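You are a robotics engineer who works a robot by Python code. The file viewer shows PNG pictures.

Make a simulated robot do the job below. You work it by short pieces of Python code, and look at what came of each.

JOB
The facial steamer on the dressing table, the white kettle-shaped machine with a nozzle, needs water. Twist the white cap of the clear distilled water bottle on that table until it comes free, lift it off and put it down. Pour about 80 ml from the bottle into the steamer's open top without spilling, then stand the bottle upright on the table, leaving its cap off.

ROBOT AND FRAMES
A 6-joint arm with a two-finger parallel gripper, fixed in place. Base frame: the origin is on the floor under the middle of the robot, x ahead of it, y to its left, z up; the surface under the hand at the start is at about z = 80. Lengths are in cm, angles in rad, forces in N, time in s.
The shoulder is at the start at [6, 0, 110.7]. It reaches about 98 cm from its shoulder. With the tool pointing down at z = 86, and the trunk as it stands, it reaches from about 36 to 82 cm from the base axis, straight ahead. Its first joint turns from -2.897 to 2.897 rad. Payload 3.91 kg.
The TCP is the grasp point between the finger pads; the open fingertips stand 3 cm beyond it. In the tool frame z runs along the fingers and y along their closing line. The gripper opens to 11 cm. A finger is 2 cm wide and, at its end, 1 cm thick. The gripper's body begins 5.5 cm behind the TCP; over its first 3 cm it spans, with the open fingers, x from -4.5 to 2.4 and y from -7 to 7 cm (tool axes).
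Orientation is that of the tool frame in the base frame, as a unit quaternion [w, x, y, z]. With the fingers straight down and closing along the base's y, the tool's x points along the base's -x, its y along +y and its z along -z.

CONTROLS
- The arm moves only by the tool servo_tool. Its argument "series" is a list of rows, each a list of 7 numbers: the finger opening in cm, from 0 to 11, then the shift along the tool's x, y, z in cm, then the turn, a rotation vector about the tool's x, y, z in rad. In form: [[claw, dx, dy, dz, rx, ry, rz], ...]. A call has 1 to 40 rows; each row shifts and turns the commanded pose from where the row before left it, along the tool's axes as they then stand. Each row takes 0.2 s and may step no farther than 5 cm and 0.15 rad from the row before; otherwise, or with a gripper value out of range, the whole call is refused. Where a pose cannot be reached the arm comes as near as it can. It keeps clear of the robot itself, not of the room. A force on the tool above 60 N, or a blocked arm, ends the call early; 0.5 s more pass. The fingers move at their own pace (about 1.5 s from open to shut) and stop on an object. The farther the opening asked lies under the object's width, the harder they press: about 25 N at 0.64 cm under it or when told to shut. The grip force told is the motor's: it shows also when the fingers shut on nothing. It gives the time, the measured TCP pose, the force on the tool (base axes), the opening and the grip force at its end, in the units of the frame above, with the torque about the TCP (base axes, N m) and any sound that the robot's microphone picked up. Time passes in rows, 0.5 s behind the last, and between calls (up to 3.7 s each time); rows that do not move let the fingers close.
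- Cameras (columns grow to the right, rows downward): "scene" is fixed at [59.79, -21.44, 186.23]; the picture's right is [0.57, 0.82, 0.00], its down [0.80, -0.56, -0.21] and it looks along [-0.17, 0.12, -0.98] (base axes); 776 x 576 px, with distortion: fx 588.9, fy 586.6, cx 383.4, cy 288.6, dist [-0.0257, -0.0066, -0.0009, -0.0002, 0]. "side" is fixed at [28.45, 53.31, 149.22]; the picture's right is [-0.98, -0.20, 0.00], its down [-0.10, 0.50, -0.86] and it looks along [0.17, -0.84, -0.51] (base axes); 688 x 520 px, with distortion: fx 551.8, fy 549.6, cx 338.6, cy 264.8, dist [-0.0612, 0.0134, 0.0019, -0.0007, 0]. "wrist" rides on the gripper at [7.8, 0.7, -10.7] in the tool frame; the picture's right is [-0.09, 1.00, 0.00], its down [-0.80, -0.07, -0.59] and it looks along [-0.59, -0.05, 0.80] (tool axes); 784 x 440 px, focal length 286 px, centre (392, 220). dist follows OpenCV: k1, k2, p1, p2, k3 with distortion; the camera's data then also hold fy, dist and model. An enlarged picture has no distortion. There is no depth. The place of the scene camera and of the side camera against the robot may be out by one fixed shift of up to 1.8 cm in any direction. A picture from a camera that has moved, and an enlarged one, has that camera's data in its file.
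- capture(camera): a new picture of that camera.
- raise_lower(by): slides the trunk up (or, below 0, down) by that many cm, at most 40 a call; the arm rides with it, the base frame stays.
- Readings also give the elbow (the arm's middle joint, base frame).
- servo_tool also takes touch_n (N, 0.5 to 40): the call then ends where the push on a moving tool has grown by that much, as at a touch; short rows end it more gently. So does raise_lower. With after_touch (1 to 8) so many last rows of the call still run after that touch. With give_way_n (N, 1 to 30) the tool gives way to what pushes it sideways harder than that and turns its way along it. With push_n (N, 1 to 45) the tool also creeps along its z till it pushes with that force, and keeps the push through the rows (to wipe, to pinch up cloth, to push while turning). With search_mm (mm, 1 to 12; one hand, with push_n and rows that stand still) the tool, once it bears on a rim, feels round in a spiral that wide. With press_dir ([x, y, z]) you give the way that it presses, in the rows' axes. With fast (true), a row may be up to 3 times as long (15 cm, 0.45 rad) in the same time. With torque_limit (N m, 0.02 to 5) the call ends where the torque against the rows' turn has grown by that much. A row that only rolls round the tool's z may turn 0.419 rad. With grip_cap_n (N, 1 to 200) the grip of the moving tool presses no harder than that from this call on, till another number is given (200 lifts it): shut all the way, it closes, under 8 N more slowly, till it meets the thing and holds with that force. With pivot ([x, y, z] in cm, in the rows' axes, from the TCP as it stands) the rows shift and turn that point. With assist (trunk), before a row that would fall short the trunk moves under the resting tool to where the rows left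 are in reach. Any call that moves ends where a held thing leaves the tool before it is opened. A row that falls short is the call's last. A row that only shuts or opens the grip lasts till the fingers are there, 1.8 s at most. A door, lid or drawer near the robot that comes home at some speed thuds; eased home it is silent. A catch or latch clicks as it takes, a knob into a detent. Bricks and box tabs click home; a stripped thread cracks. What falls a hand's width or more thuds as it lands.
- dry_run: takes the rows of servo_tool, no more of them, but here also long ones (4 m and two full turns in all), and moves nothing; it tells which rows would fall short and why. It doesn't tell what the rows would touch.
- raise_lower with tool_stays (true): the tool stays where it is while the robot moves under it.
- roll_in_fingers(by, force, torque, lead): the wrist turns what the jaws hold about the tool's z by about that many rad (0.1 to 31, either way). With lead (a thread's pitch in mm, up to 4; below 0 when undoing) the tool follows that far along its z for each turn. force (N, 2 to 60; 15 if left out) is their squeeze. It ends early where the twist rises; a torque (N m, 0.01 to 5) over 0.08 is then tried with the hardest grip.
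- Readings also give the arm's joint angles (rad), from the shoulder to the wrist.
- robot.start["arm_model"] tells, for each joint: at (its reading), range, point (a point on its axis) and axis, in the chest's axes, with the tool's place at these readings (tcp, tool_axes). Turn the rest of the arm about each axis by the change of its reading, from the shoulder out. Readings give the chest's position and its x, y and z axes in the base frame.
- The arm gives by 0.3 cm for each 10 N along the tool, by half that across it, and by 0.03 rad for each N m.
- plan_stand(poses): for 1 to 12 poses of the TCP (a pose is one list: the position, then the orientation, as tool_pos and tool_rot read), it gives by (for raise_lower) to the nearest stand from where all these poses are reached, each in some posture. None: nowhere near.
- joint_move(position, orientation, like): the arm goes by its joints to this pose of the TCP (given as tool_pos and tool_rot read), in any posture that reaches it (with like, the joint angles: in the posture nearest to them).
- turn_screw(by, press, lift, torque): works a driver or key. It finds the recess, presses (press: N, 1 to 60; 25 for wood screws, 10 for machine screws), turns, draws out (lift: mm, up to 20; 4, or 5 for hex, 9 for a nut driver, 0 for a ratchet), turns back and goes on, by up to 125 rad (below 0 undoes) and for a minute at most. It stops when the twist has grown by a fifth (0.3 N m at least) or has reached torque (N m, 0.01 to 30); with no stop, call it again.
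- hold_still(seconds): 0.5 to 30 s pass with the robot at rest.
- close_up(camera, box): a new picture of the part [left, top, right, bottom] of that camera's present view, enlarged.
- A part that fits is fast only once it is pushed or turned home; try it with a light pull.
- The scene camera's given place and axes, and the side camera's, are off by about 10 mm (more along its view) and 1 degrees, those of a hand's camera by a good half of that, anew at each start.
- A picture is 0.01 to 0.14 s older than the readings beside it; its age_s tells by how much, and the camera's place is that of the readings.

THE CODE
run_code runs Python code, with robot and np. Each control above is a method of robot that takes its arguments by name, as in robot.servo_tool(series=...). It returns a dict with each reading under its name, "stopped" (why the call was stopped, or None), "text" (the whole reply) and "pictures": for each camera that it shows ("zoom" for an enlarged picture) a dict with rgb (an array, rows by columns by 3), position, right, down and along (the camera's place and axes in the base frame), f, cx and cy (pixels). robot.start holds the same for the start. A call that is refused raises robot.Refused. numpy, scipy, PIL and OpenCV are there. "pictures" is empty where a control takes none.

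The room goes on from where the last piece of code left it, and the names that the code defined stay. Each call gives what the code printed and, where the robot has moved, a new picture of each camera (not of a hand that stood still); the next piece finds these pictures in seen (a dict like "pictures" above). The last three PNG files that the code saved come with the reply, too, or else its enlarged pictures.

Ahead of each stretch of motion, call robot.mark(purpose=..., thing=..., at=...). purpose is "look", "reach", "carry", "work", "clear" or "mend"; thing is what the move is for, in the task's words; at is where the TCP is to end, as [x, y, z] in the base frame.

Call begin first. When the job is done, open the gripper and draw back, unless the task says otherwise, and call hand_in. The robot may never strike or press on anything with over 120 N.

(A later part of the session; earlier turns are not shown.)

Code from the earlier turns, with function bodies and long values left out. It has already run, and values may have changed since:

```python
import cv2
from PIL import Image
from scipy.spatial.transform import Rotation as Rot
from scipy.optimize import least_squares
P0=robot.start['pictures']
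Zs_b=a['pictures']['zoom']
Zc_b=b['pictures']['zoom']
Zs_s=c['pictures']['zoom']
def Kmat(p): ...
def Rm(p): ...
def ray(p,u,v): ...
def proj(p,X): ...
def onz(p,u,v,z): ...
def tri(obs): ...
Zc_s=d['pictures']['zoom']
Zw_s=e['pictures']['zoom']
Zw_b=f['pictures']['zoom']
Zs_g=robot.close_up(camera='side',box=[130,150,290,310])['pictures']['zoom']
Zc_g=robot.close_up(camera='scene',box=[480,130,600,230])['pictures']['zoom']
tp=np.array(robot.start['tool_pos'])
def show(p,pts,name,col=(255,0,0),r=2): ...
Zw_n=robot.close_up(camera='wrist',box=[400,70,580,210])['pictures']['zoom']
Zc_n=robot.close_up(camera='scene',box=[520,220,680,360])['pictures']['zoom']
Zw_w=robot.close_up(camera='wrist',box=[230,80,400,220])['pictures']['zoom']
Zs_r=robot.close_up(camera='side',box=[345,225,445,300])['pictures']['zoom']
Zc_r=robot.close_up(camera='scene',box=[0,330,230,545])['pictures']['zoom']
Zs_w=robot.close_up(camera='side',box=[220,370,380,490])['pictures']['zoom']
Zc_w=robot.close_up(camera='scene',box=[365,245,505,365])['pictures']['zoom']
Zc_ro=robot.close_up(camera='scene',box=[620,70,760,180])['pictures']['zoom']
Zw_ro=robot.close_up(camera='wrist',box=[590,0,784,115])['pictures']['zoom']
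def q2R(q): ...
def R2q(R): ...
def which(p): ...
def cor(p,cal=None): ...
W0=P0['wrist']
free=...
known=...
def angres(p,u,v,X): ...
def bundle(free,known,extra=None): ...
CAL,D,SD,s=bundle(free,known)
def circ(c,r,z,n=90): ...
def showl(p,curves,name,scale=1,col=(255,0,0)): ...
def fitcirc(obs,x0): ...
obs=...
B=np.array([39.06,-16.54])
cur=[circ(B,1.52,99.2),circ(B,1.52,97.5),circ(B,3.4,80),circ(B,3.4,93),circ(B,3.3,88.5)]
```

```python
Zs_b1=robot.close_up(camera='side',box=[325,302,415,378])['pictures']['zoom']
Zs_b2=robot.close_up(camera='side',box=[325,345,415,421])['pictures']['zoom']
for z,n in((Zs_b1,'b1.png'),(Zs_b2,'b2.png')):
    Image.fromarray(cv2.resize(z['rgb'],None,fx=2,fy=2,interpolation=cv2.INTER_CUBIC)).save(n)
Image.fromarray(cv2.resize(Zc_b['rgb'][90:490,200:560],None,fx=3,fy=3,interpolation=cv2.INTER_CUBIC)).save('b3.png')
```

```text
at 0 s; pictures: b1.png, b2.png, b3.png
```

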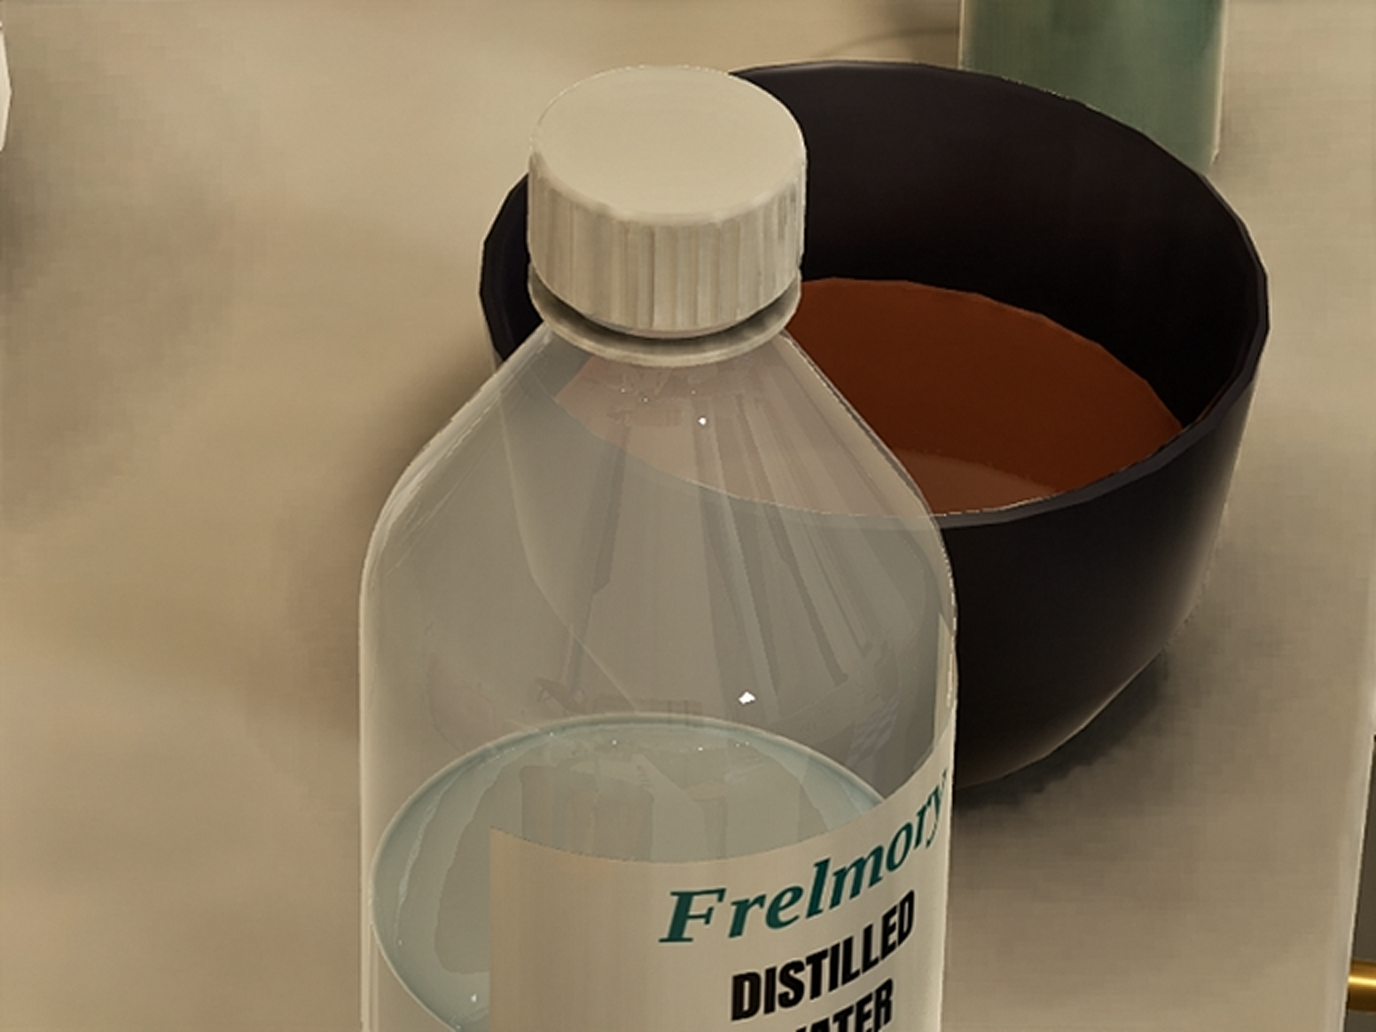

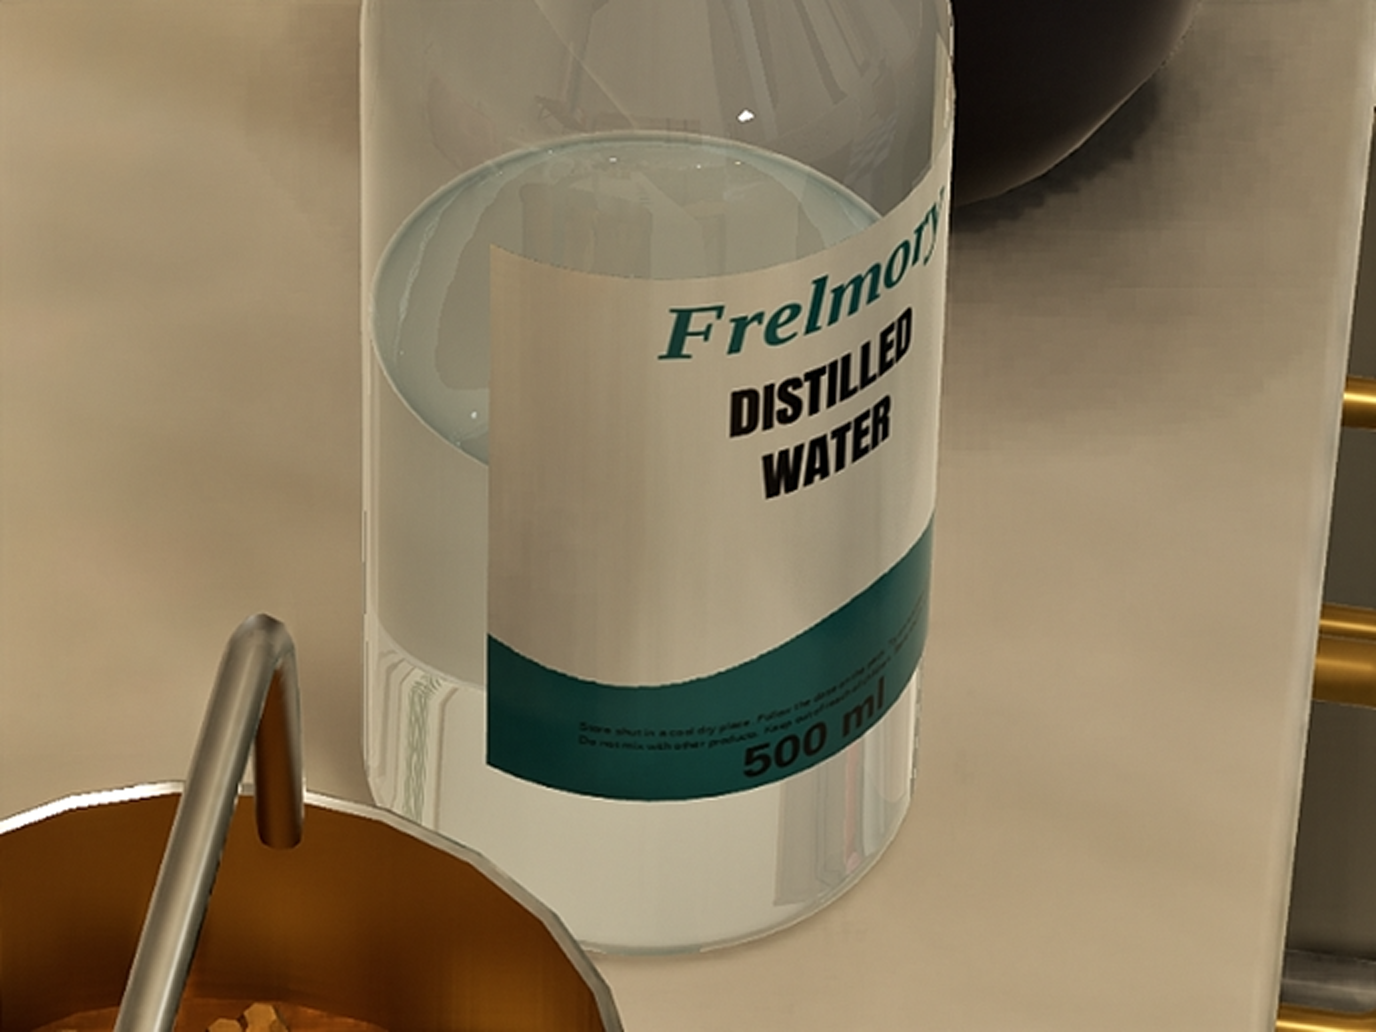

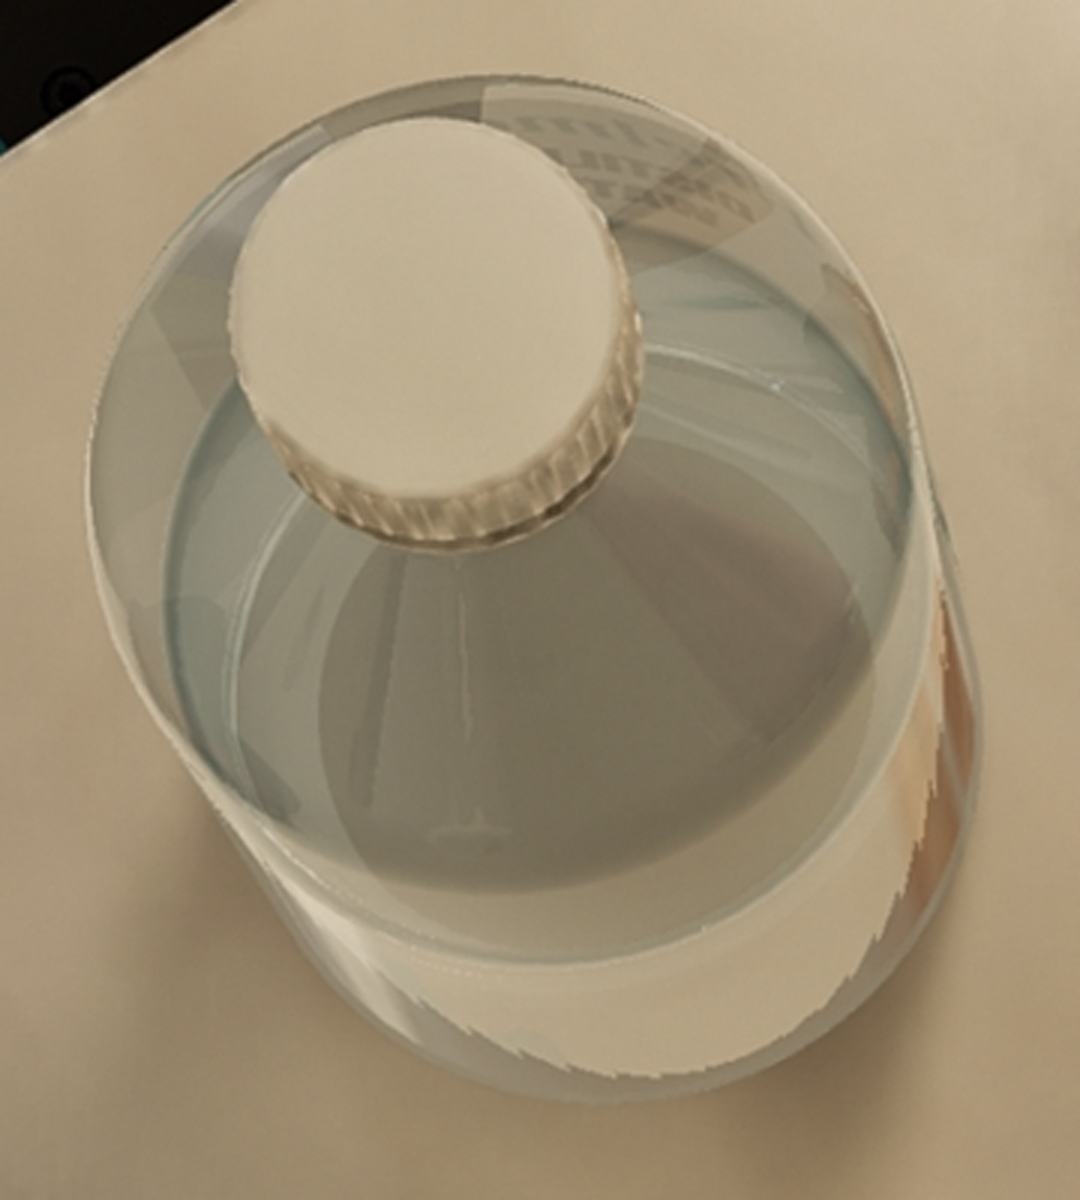

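```python
h=lambda u,v,s=2,o=(0,0):((u+.5)/s-.5+o[0],(v+.5)/s-.5+o[1])
wl0=[(Zs_b2,*h(*p)) for p in[(372,300),(400,228),(480,166),(560,139),(650,130),(740,141),(820,173),(880,217),(400,395),(440,436),(487,463)]]
wl0c=[(Zc_b,*h(*p,3,(200,90))) for p in [(163,600),(190,460),(560,965),(700,930),(850,790),(700,250),(800,310),(880,410),(400,935)]]
print('water',fitcirc(wl0+wl0c,[39,-16.5,88,3.4]))
# silhouettes: each ray gives a bound r(z) <= distance from axis at z
sil=[(545,325),(500,372),(450,425),(410,472),(380,520),(365,565),(360,620),(360,800),(361,1000),(787,332),(830,382),(880,440),(920,490),(945,545),(956,600),(957,660),(953,800),(947,1000)]
zs=np.arange(86,98,0.25)
for side_,S in(('L',sil[:9]),('R',sil[9:])):
    env=np.min([[np.linalg.norm(onz(cor(Zs_b1),*h(u,v),z)[:2]-B) for z in zs] for u,v in S],axis=0)
    print(side_,[(float(z),round(float(e),2)) for z,e in zip(zs,env)][::2])
print('collar',fitcirc([(Zs_b1,*h(*p)) for p in[(530,285),(665,366),(801,290),(580,348),(750,350)]]+[(Zc_b,*h(450,554,3,(200,90))),(Zc_b,*h(600,480,3,(200,90)))],[39,-16.5,97,1.6]))
print('bowl',fitcirc([(Zs_b1,*h(*p)) for p in[(480,290),(880,60),(1268,300),(960,527),(1180,445),(1100,105)]]+[(P0['scene'],*p) for p in [(227,351),(259,320),(291,351),(259,383)]],[39,-30,86,5]))
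print('pot',fitcirc([(Zs_w,*p) for p in[(350,245),(490,140),(626,240),(490,349)]]+[(Zc_w,*p) for p in [(111,165),(243,37),(375,165),(243,293)]],[42,-5,86,5]))
print('pot handle',tri([(cor(Zs_w),508,92),(cor(Zc_w),160,195)]),tri([(cor(Zs_w),465,225),(cor(Zc_w),335,80)]))
print('warmer',fitcirc([(P0['side'],*p) for p in[(149,390),(200,354),(248,385),(197,422)]]+[(P0['scene'],*p) for p in [(434,377),(480,331),(526,377),(480,423)]],[62,-5,90,7]))
print('nozzle', [onz(cor(Zc_s),u,v,103) for u,v in[(420,100),(487,42),(555,100),(487,166)]])
print('edge',[onz(cor(P0['scene']),u,v,80) for u,v in[(100,416),(290,291),(415,209)]])
print('wall',[onz(cor(P0['scene']),u,v,80) for u,v in[(480,572),(620,465),(776,345)]])
print('shelf corner',tri([(cor(P0['scene']),427,548),(cor(P0['side']),80,151)]), ray(cor(P0['scene']),427,548))
for z in (110,115,120,125): print(z,onz(cor(P0['scene']),427,548,z),onz(cor(P0['side']),80,151,z),onz(cor(P0['side']),160,155,z),onz(cor(P0['side']),268,85,z))
```

```text
water (array([ 39.091, -16.527,  87.822,   3.419]), array([ 0.01,  0.01, -0.01, -0.01,  0.01,  0.03,  0.01,  0.01,  0.04,  0.05,  0.02, -0.01, -0.01,  0.01,  0.01, -0.09, -0.03, -0.01, -0.01, -0.04]))
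L [(86.0, 3.59), (86.5, 3.62), (87.0, 3.73), (87.5, 3.92), (88.0, 3.91), (88.5, 3.72), (89.0, 3.61), (89.5, 3.6), (90.0, 3.68), (90.5, 3.86), (91.0, 3.83), (91.5, 3.66), (92.0, 3.58), (92.5, 3.56), (93.0, 3.42), (93.5, 3.16), (94.0, 2.82), (94.5, 2.55), (95.0, 2.17), (95.5, 1.89), (96.0, 1.52), (96.5, 1.39), (97.0, 1.57), (97.5, 1.97)]
R [(86.0, 3.69), (86.5, 3.66), (87.0, 3.72), (87.5, 3.86), (88.0, 4.08), (88.5, 3.85), (89.0, 3.69), (89.5, 3.62), (90.0, 3.65), (90.5, 3.78), (91.0, 3.71), (91.5, 3.61), (92.0, 3.6), (92.5, 3.55), (93.0, 3.44), (93.5, 3.19), (94.0, 2.86), (94.5, 2.57), (95.0, 2.2), (95.5, 1.92), (96.0, 1.56), (96.5, 1.44), (97.0, 1.62), (97.5, 2.01)]
collar (array([ 39.06 , -16.535,  97.076,   1.581]), array([-0.01, -0.01,  0.  ,  0.01, -0.  ,  0.  ,  0.  ]))
bowl (array([ 38.22 , -31.541,  86.339,   5.504]), array([ 0.03, -0.02,  0.03,  0.08, -0.05,  0.09, -0.03, -0.08,  0.  , -0.06]))
pot (array([42.145, -3.766, 86.861,  4.829]), array([-0.02,  0.  ,  0.06, -0.01, -0.03, -0.03,  0.03,  0.01]))
pot handle (array([42.081, -7.415, 90.43 ]), [0.0, 0.0]) (array([42.204, -0.143, 91.263]), [0.15, 0.15])
warmer (array([63.064, -3.92 , 91.186,  7.477]), array([-0.09,  0.11,  0.07,  0.09, -0.1 , -0.1 ,  0.03, -0.02]))
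nozzle [array([ 53.101, -29.591, 103.   ]), array([ 52.76, -26.41, 103.  ]), array([ 55.939, -25.514, 103.   ]), array([ 56.477, -28.869, 103.   ])]
edge [array([ 30.514, -61.899,  80.   ]), array([ 30.624, -21.448,  80.   ]), array([30.713,  7.071, 80.   ])]
wall [array([ 90.01 , -21.697,  80.   ]), array([90.107,  8.967, 80.   ]), array([90.471, 46.511, 80.   ])]
shelf corner (array([ 78.518, -20.897, 121.898]), [6.31, 6.31]) [ 0.198 -0.054 -0.979]
110 [ 75.659 -25.137 110.   ] [110.009 -51.454 110.   ] [ 90.221 -51.423 110.   ] [  88.053 -121.309  110.   ]
115 [ 74.646 -24.861 115.   ] [ 99.645 -38.028 115.   ] [ 82.397 -38.001 115.   ] [ 80.508 -98.914 115.   ]
120 [ 73.633 -24.584 120.   ] [ 89.28  -24.603 120.   ] [ 74.574 -24.579 120.   ] [ 72.963 -76.519 120.   ]
125 [ 72.62  -24.308 125.   ] [ 78.916 -11.177 125.   ] [ 66.75  -11.158 125.   ] [ 65.417 -54.124 125.   ]
at 0 s; pictures: none, as the robot has not moved
```

```python
AM=robot.start['arm_model']; Q0=np.array(AM['at']); PT=np.array(AM['point']); AX=np.array(AM['axis']); RG=np.array(AM['range'])
TA=np.array(AM['tool_axes']).T
def fk(q,chest=(-0.01,-0.05,110.75),allp=False):
    R=np.eye(3);t=np.zeros(3);ps=[]
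    for i in range(7):
        ps.append(R@PT[i]+t+chest)
        if i==2: continue
        Ri=Rot.from_rotvec(AX[i]/np.linalg.norm(AX[i])*(q[i]-Q0[i])).as_matrix()
        t=R@(PT[i]-Ri@PT[i])+t; R=R@Ri
    p=R@np.array(AM['tcp'])+t+chest
    return (p,R@TA,ps) if allp else (p,R@TA)
IDX=[0,1,3,4,5,6]
def ik(p,R,q0,chest=(-0.01,-0.05,110.75)):
    def full(x):
        q=np.zeros(7);q[IDX]=x;return q
    def res(x):
        pp,RR=fk(full(x),chest); return np.r_[pp-p,20*Rot.from_matrix(RR@R.T).as_rotvec()]
    s=least_squares(res,np.clip(np.array(q0)[IDX],RG[IDX,0]+1e-4,RG[IDX,1]-1e-4),bounds=(RG[IDX,0],RG[IDX,1]))
    return full(s.x),float(np.linalg.norm(s.fun))
def Rz(a): return Rot.from_rotvec([0,0,a]).as_matrix()
def Rside(az,th,camup=False):
    az,th=np.radians(az),np.radians(th)
    z=np.array([np.cos(az)*np.cos(th),np.sin(az)*np.cos(th),-np.sin(th)])
    y=np.array([-np.sin(az),np.cos(az),0.])*(-1 if camup else 1)
    return np.c_[np.cross(y,z),y,z]
print(Rside(0,90))
B=np.array([39.07,-16.53])
for az in (10,20,30,40,50,-60,-70):
  for th in (10,20):
    R=Rside(az,th); p=np.r_[B,89.5]-1.2*R[:,2]
    sg=1 if az>0 else -1
    best=min([ik(p,R,[.9*sg,.9,0,2.4,s5,s6,0]) for s5 in(-1.3,1.3) for s6 in(-1.5,)],key=lambda t:t[1])
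    best2=min([ik(p,R,[.9*sg,.9,0,2.4,s5,1.5,s7]) for s5 in(-1.3,1.3) for s7 in(-2,2)],key=lambda t:t[1])
    print(az,th,best[0],round(best[1],2),'|',best2[0],round(best2[1],2))
r=ray(cor(P0['side']),304,110);o=cor(P0['side'])['position'];print('cam',o+r*(10.9-o[1])/r[1]-tp)
for u,v in[(327,108),(302,133),(281,112),(305,88),(300,78)]:
    r=ray(cor(P0['side']),u,v);print(o+r*(10.9-o[1])/r[1]-tp)
print('platform',tri([(cor(P0['scene']),285,172),(cor(P0['side']),520,385)]))
```

```text
[[-1. -0.  0.]
 [ 0.  1.  0.]
 [-0.  0. -1.]]
10 10 [ 1.033  1.027  0.     2.564 -1.169 -1.566 -0.419] 0.0 | [1.033 1.027 0.    2.564 1.972 1.566 2.724] 0.0
10 20 [ 1.011  0.91   0.     2.566 -1.14  -1.366 -0.308] 1.23 | [1.01  0.91  0.    2.566 2.002 1.367 2.835] 1.22
20 10 [ 1.07   0.992  0.     2.48  -1.371 -1.454 -0.329] 0.0 | [1.07  0.992 0.    2.48  1.77  1.454 2.813] 0.0
20 20 [ 1.035  0.87   0.     2.528 -1.301 -1.28  -0.264] 0.0 | [1.034 0.87  0.    2.528 1.841 1.28  2.879] 0.0
30 10 [ 1.078  0.972  0.     2.388 -1.563 -1.393 -0.222] 0.0 | [1.078 0.971 0.    2.388 1.579 1.394 2.92 ] 0.0
30 20 [ 1.046  0.858  0.     2.437 -1.514 -1.226 -0.163] 0.0 | [1.046 0.858 0.    2.437 1.627 1.226 2.979] 0.0
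40 10 [ 1.065  0.965  0.     2.292 -1.743 -1.375 -0.115] 0.0 | [1.066 0.969 0.    2.298 1.409 1.378 3.002] 0.35
40 20 [ 1.038  0.858  0.     2.342 -1.715 -1.212 -0.061] 0.0 | [1.042 0.87  0.    2.363 1.467 1.22  3.002] 1.01
50 10 [ 1.038  0.968  0.     2.194 -1.908 -1.389 -0.019] 0.0 | [1.047 0.983 0.    2.227 1.279 1.39  3.002] 1.78
50 20 [ 1.014  0.867  0.     2.245 -1.897 -1.231  0.03 ] 0.0 | [ 1.003  0.853  0.     2.216  1.196  1.231 -3.002] 1.49
-60 10 [-0.098  1.049  0.     2.566  1.132 -1.605  0.428] 0.55 | [-0.097  1.048  0.     2.566 -2.01   1.606 -2.714] 0.55
-60 20 [-0.079  0.928  0.     2.566  1.104 -1.395  0.311] 1.85 | [-0.079  0.927  0.     2.566 -2.039  1.395 -2.831] 1.85
-70 10 [-0.139  1.001  0.     2.506  1.313 -1.482  0.358] 0.0 | [-0.139  1.     0.     2.506 -1.829  1.482 -2.784] 0.0
-70 20 [-0.103  0.876  0.     2.553  1.236 -1.305  0.29 ] 0.0 | [-0.102  0.876  0.     2.554 -1.906  1.305 -2.852] 0.0
cam [-8.426  0.67  12.322]
[-10.293   0.67   12.553]
[-8.18   0.67  10.438]
[-6.519  0.67  12.088]
[-8.578  0.67  14.052]
[-8.212  0.67  14.805]
platform (array([ 15.877, -10.733,  93.043]), [0.18, 0.18])
at 0 s; pictures: none, as the robot has not moved
```

```python
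def trap(n,ramp=0.25):
    t=(np.arange(n)+.5)/n; v=np.minimum(1,np.minimum(t,1-t)/ramp); s=np.cumsum(v); return s/s[-1]
def rows_from(p,R,poses):
    rows=[]
    for (pp,RR,cl) in poses:
        rows.append([float(cl)]+[float(x) for x in R.T@(pp-p)]+[float(x) for x in Rot.from_matrix(R.T@RR).as_rotvec()])
        p,R=pp,RR
    return rows
def brief(r):
    for k in('stopped','clock','tool_pos','tool_rot','wrist_force','torque','opening','gripper_force','joint angles','chest position'): print(k,r.get(k),end='; ')
    print()
LAST=robot.start
def cur(): return np.array(LAST['tool_pos']),q2R(LAST['tool_rot'])
Rdown=Rside(0,90)
p0,R0=cur()
yaw0=-3.33
p1=np.r_[B,106.5]
n=29; S=trap(n,0.2)
ctrl=np.array([B[0]+1,B[1]+3,119.])
poses=[((1-s)**2*p0+2*s*(1-s)*ctrl+s*s*p1,Rz(yaw0*s)@Rdown,11+(5.5-11)*s) for s in S]
rows=rows_from(p0,R0,poses)
print(np.abs(np.array(rows)[:,1:]).max(0))
dr=robot.dry_run(series=rows); print(dr['text'])
```

```text
[1.165 1.886 0.995 0.    0.    0.143]
every row is in reach
at 0 s; pictures: scene, wrist, side
```

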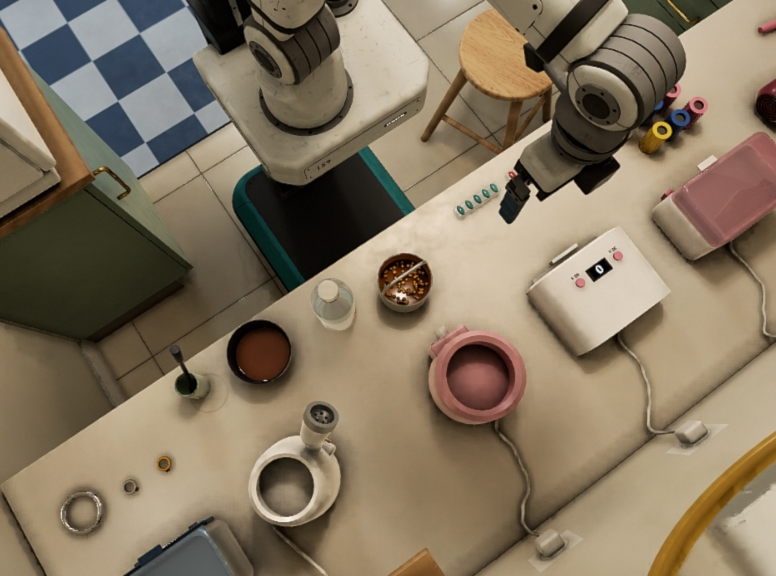

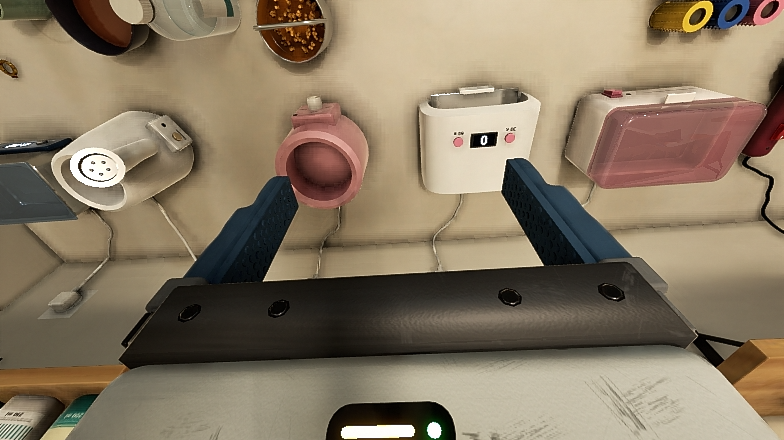

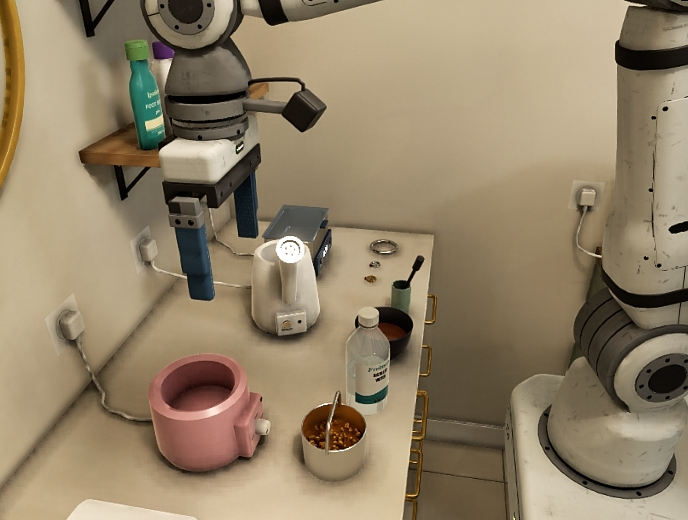

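```python
robot.mark(purpose='reach',thing='white cap of the distilled water bottle',at=[39.1,-16.5,100.7])
LAST=robot.servo_tool(series=rows); brief(LAST)
CMD=(poses[-1][0],poses[-1][1])
print(CMD[0],R2q(CMD[1]))
Zw1=robot.close_up(camera='wrist',box=[280,90,500,240])['pictures']['zoom']
Zs1=robot.close_up(camera='side',box=[315,240,425,340])['pictures']['zoom']
```

```text
stopped None; clock 6.1; tool_pos [39.09, -16.71, 106.35]; tool_rot [0.0, 0.996, -0.092, -0.001]; wrist_force [0.4, 0.1, 0.2]; torque [-0.02, -0.01, -0.03]; opening 5.53; gripper_force 0.0; joint angles [0.468, 0.103, 0.0, 2.241, 0.0, 0.796, 2.857]; chest position [-0.01, -0.05, 110.75]; 
[ 39.07 -16.53 106.5 ] [np.float64(-2.8798917380318566e-18), np.float64(0.9955661144138626), np.float64(-0.09406440257017613), np.float64(-3.048042138391261e-17)]
at 6 s; pictures: scene, wrist, side, 024_zoom.png, 025_zoom.png
```

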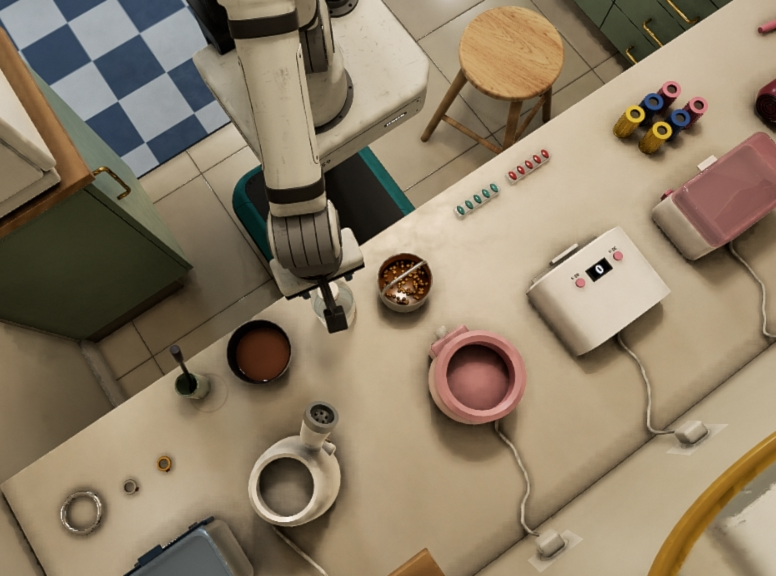

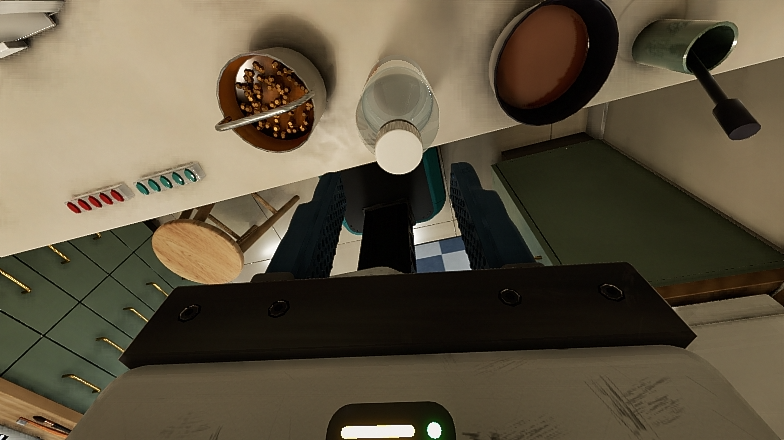

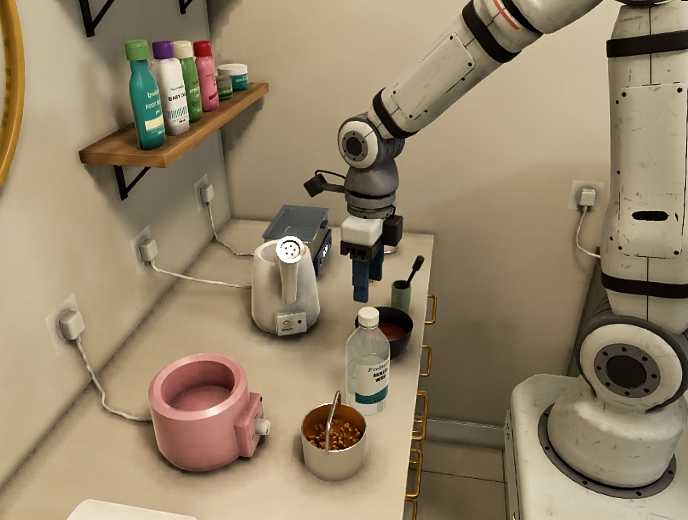

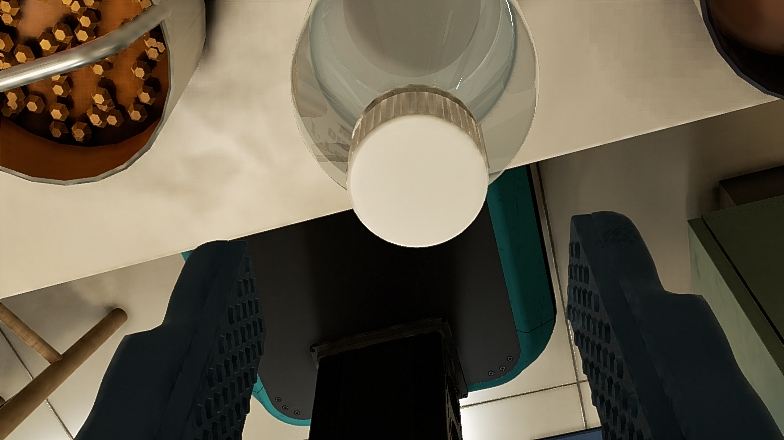

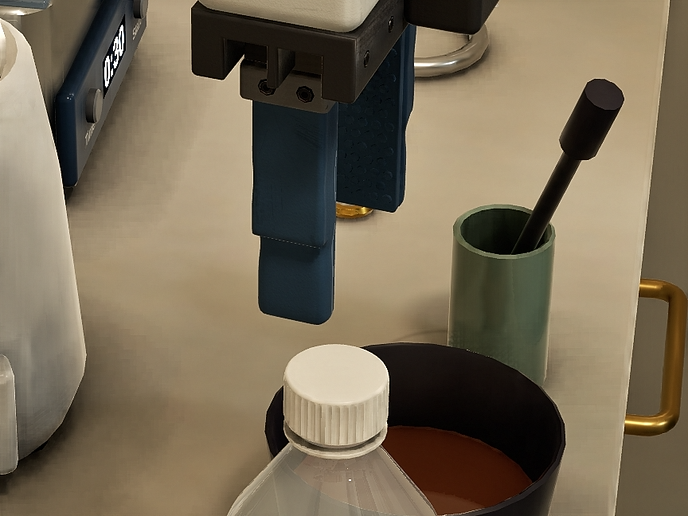

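```python
W1=seen['wrist']; p1m,R1m=cur()
kn1=[(Zs1,258,316,p1m+R1m@[1,-3.765,3]),(Zs1,327,326,p1m+R1m@[-1,-3.765,3]),(Zs1,398,212,p1m+R1m@[-1,2.765,3]),
     (Zw1,572,215,p1m+R1m@[1,2.765,3]),(Zw1,246,240,p1m+R1m@[1,-2.765,3]),(Zw1,567,316,p1m+R1m@[-1,2.765,3]),(Zw1,266,342,p1m+R1m@[-1,-2.765,3])]
for p,u,v,Xk in kn1: print(angres(cor(p),u,v,Xk))
print(proj(cor(Zw1),D['cap']),proj(cor(W1),[D['brush'],D['cup']]))
free['cap'].append((Zw1,419,179.5)); free['brush'].append((W1,744,131)); free['cup'].append((W1,712,47))
known+=kn1
CAL,D,SD,s=bundle(free,known)
print(CAL,s.cost)
for n in ('cap','brush','cup','pins','ringG','corner'): print(n,D[n],SD[n],tri([(cor(p),u,v) for p,u,v in free[n]])[1])
for p,u,v,Xk in kn1: print(angres(cor(p),u,v,Xk))
B=D['cap'][:2].copy(); zc=D['cap'][2]
cu=[circ(B,1.52,zc),circ(B,1.6,zc-1.65),circ(B,1.58,zc-2.1),circ(B,3.57,80.3)]
showl(Zw1,cu,'a.png',1.5);showl(Zs1,cu,'b.png',1.5)
```

```text
[ 0.128 -0.1  ]
[0.041 0.016]
[0.062 0.012]
[ 0.036 -0.522]
[ 0.097 -0.531]
[ 0.055 -0.544]
[ 0.111 -0.643]
[[406.025 162.125]] [[744.239 123.289]
 [710.901  40.442]]
[[ 0.886  0.068 -0.771 -0.016  0.005  0.003]
 [-0.989  0.143  0.531 -0.007  0.    -0.008]
 [-0.22   0.078  0.504 -0.003  0.004  0.007]] 28.87301757513458
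cap [ 38.855 -16.645  99.251] [0.076 0.118 0.131] [0.06, 0.06, 0.1]
brush [ 32.243 -41.341  95.724] [0.138 0.255 0.195] [0.03, 0.03, 0.05]
cup [ 35.91  -44.809  87.045] [0.148 0.285 0.257] [0.07, 0.07, 0.01]
pins [ 54.425 -27.72  102.638] [0.116 0.164 0.165] [0.01, 0.03, 0.02]
ringG [ 43.887 -56.577  80.465] [0.181 0.34  0.329] [0.01, 0.01]
corner [ 30.586 -82.867  80.034] [0.273 0.576 0.412] [0.07, 0.07]
[-0.017 -0.06 ]
[-0.101  0.058]
[-0.095  0.065]
[ 0.016 -0.372]
[ 0.113 -0.395]
[ 0.035 -0.398]
[ 0.122 -0.512]
at 6 s; pictures: a.png, b.png
```

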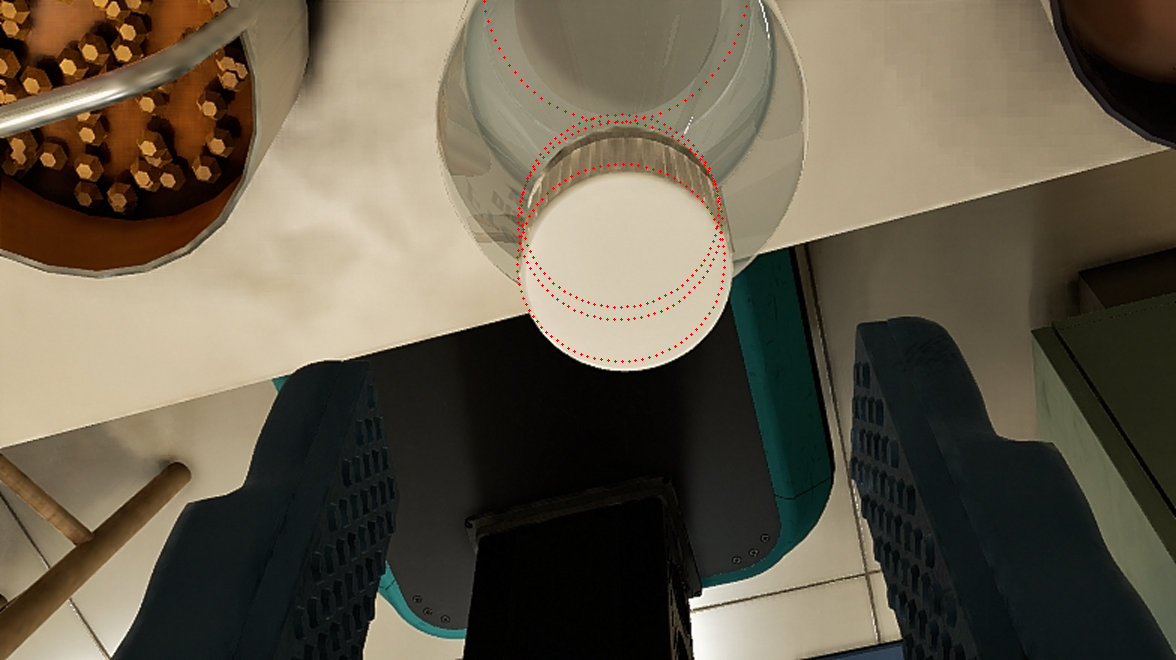

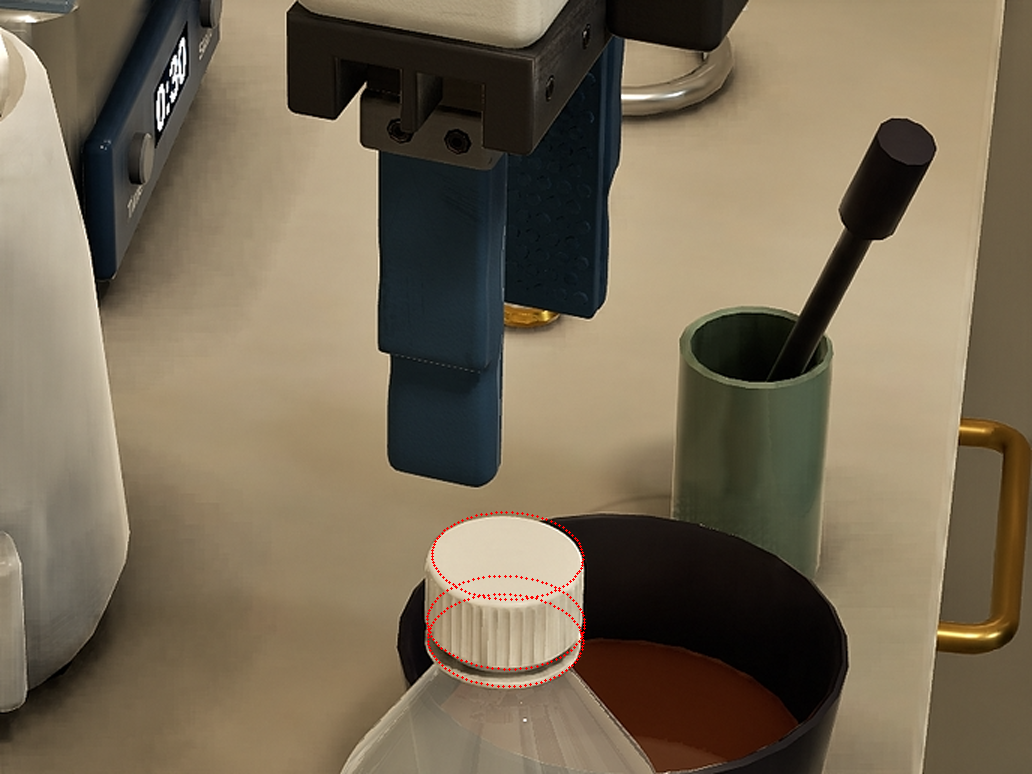

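```python
for nm,p,(pp,RR) in(('W0',W0,(p0,R0)),('Zw_n',Zw_n,(p0,R0)),('Zw_w',Zw_w,(p0,R0)),('W1',W1,(p1m,R1m)),('Zw1',Zw1,(p1m,R1m))):
    print(nm,RR.T@(p['position']-pp),RR.T@p['right'],RR.T@p['down'],RR.T@p['along'],p['f'],p['cx'],p['cy'])
def tofull(z,u,v,W): return (u-z['cx'])/z['f']*W['f']+W['cx'],(v-z['cy'])/z['f']*W['f']+W['cy']
print(tofull(Zw1,572,215,W1),tofull(Zw1,246,240,W1),tofull(Zw_n,444,281,W0),tofull(Zw_w,308,301,W0))
```

```text
W0 [  7.85   0.74 -10.58] [-0.089  0.996 -0.002] [-0.802 -0.072 -0.593] [-0.591 -0.051  0.805] 286.3 392.0 220.0
Zw_n [  7.85   0.74 -10.58] [-0.089  0.996 -0.002] [-0.802 -0.072 -0.593] [-0.591 -0.051  0.805] 899.8 84.0 471.4
Zw_w [  7.85   0.74 -10.58] [-0.089  0.996 -0.002] [-0.802 -0.072 -0.593] [-0.591 -0.051  0.805] 899.8 634.0 440.0
W1 [  7.423   0.649 -10.825] [-0.088  0.996  0.   ] [-0.802 -0.071 -0.593] [-0.591 -0.053  0.805] 286.3 392.0 220.0
Zw1 [  7.423   0.649 -10.825] [-0.088  0.996  0.   ] [-0.802 -0.071 -0.593] [-0.591 -0.053  0.805] 839.9 397.9 381.3
(451.3461483509942, 163.3126681747827) (340.2212525300631, 171.83451601381117) (506.54545454545456, 159.41818181818184) (288.27272727272725, 175.77272727272725)
at 6 s; pictures: none, as the robot has not moved
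```

```python
print('fk0',fk(robot.start['joint angles'])[0],fk(Q0)[0],'fk1',fk(LAST['joint angles'])[0],'read',p1m,'cmd',CMD[0])
print('ret pic', LAST['pictures'].keys())
CT=np.array([7.8,0.7,-10.7]); CRt=Rm(W0)@R0   # camera axes (rows) in the tool frame
def tie(p,pp,RR):
    p['position']=pp+RR@CT; p['right'],p['down'],p['along']=CRt@RR.T; return p
p1e=(p1m+CMD[0]+fk(LAST['joint angles'])[0])/3; R1e=R1m
for p in (W0,Zw_n,Zw_w,Zw_s,Zw_b,Zw_ro): tie(p,p0,R0)
for p in (W1,Zw1): tie(p,p1e,R1e)
known=known[:10]+[(p,u,v,X-p1m+p1e) for p,u,v,X in kn1]
CAL,D,SD,s=bundle(free,known)
print(p1e,CAL,s.cost)
for n in ('cap','brush','cup','pins','ringG','corner'): print(n,D[n],SD[n],tri([(cor(p),u,v) for p,u,v in free[n]])[1])
for p,u,v,Xk in known: print(angres(cor(p),u,v,Xk),end='')
B=D['cap'][:2].copy(); zc=D['cap'][2]
cu=[circ(B,1.52,zc),circ(B,1.6,zc-1.65),circ(B,1.58,zc-2.1),circ(B,3.57,80.3)]
showl(Zw1,cu,'a.png',1.5);showl(Zs1,cu,'b.png',1.5)
```

```text
fk0 [ 49.076  10.03  125.349] [ 49.06  10.08 125.35] fk1 [ 39.027 -16.765 106.536] read [ 39.09 -16.71 106.35] cmd [ 39.07 -16.53 106.5 ]
ret pic dict_keys([])
[ 39.062 -16.668 106.462] [[ 0.781 -0.116 -1.14  -0.011  0.004  0.005]
 [-0.776  0.08   0.252 -0.007  0.003 -0.008]
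 [-0.215  0.065  0.593 -0.001  0.003  0.007]] 9.915223242868446
cap [ 38.99  -16.815  99.086] [0.061 0.07  0.103] [0.01, 0.05, 0.05]
brush [ 32.374 -41.65   95.544] [0.119 0.194 0.163] [0.02, 0.03, 0.05]
cup [ 36.085 -45.142  86.807] [0.13  0.218 0.211] [0.06, 0.06, 0.01]
pins [ 54.624 -27.898 102.54 ] [0.106 0.128 0.146] [0.0, 0.03, 0.03]
ringG [ 44.16  -57.001  80.158] [0.163 0.264 0.279] [0.01, 0.01]
corner [ 30.846 -83.488  79.693] [0.245 0.465 0.356] [0.07, 0.07]
[-0.048 -0.007][-0.031 -0.005][-0.044  0.008][ 0.026 -0.029][-0.028 -0.02 ][-0.055  0.069][ 0.044 -0.019][0.073 0.01 ][ 0.008 -0.049][ 0.039 -0.001][ 0.056 -0.124][-0.034 -0.005][-0.014  0.006][-0.049 -0.007][ 0.059 -0.021][-0.031 -0.033][ 0.067 -0.136]
at 6 s; pictures: a.png, b.png
```

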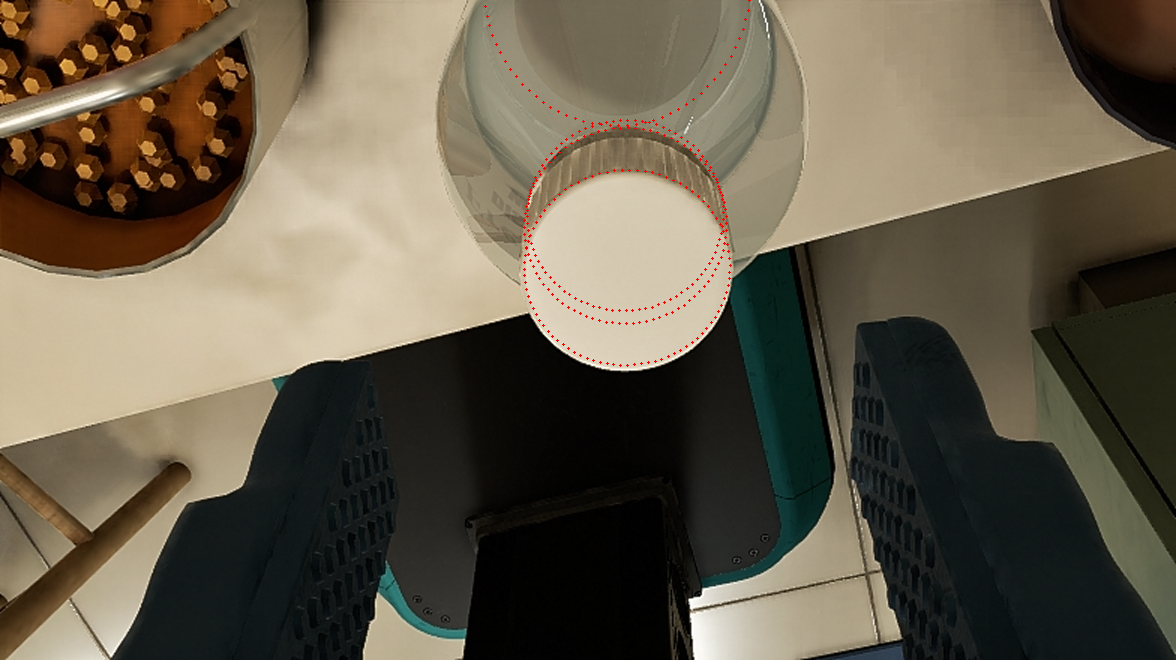

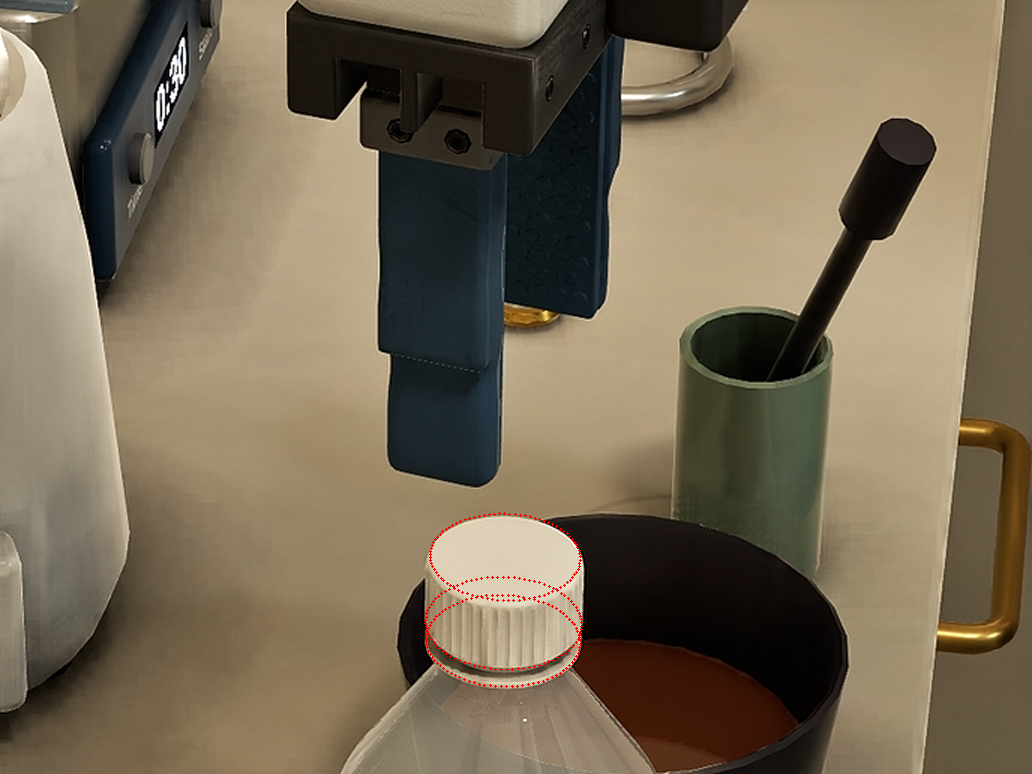

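```python
def path(p,R,p2,R2,n,c0,c1,ramp=0.3):
    rv=Rot.from_matrix(R2@R.T).as_rotvec()
    return [(p+(p2-p)*s,Rot.from_rotvec(rv*s).as_matrix()@R,c0+(c1-c0)*s) for s in trap(n,ramp)]
CMD=(p1e,CMD[1])
pg=np.r_[B+[-0.02,0],100.68]
poses=path(*CMD,pg,CMD[1],7,5.5,4.6)
rows=rows_from(*CMD,poses)+[[0,0,0,0,0,0,0]]*3
LAST=robot.servo_tool(series=rows); brief(LAST); print(LAST['text'])
CMD=(pg,CMD[1])
Zw2=robot.close_up(camera='wrist',box=[290,90,510,240])['pictures']['zoom']
Zs2=robot.close_up(camera='side',box=[320,280,420,420])['pictures']['zoom']
```

```text
stopped None; clock 9.0; tool_pos [38.97, -16.89, 100.76]; tool_rot [0.0, 0.995, -0.095, -0.001]; wrist_force [1.0, 0.3, 0.9]; torque [0.01, -0.02, -0.03]; opening 3.06; gripper_force 24.6; joint angles [0.471, 0.218, 0.0, 2.299, 0.0, 0.627, 2.862]; chest position [-0.02, -0.05, 110.75]; 
clock: 9.0
tool_pos: [38.97, -16.89, 100.76]
tool_rot: [0.0, 0.995, -0.095, -0.001]
wrist_force: [1.0, 0.3, 0.9]
mean force: [-0.39, -0.18, 0.55]
torque: [0.01, -0.02, -0.03]
opening: 3.06
gripper_force: 24.6
joint angles: [0.471, 0.218, 0.0, 2.299, 0.0, 0.627, 2.862]
elbow: [17.02, -5.65, 149.01]
joints allow a turn about the tool's z of: [0.175, -5.76]
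trunk travel left (down, up): [-53.2, 7.8]
chest position: [-0.02, -0.05, 110.75]
chest axes: [[1.0, 0.0, 0.0], [0.0, 1.0, 0.0], [0.0, 0.0, 1.0]]
at 9 s; pictures: scene, wrist, side, 028_zoom.png, 029_zoom.png
```

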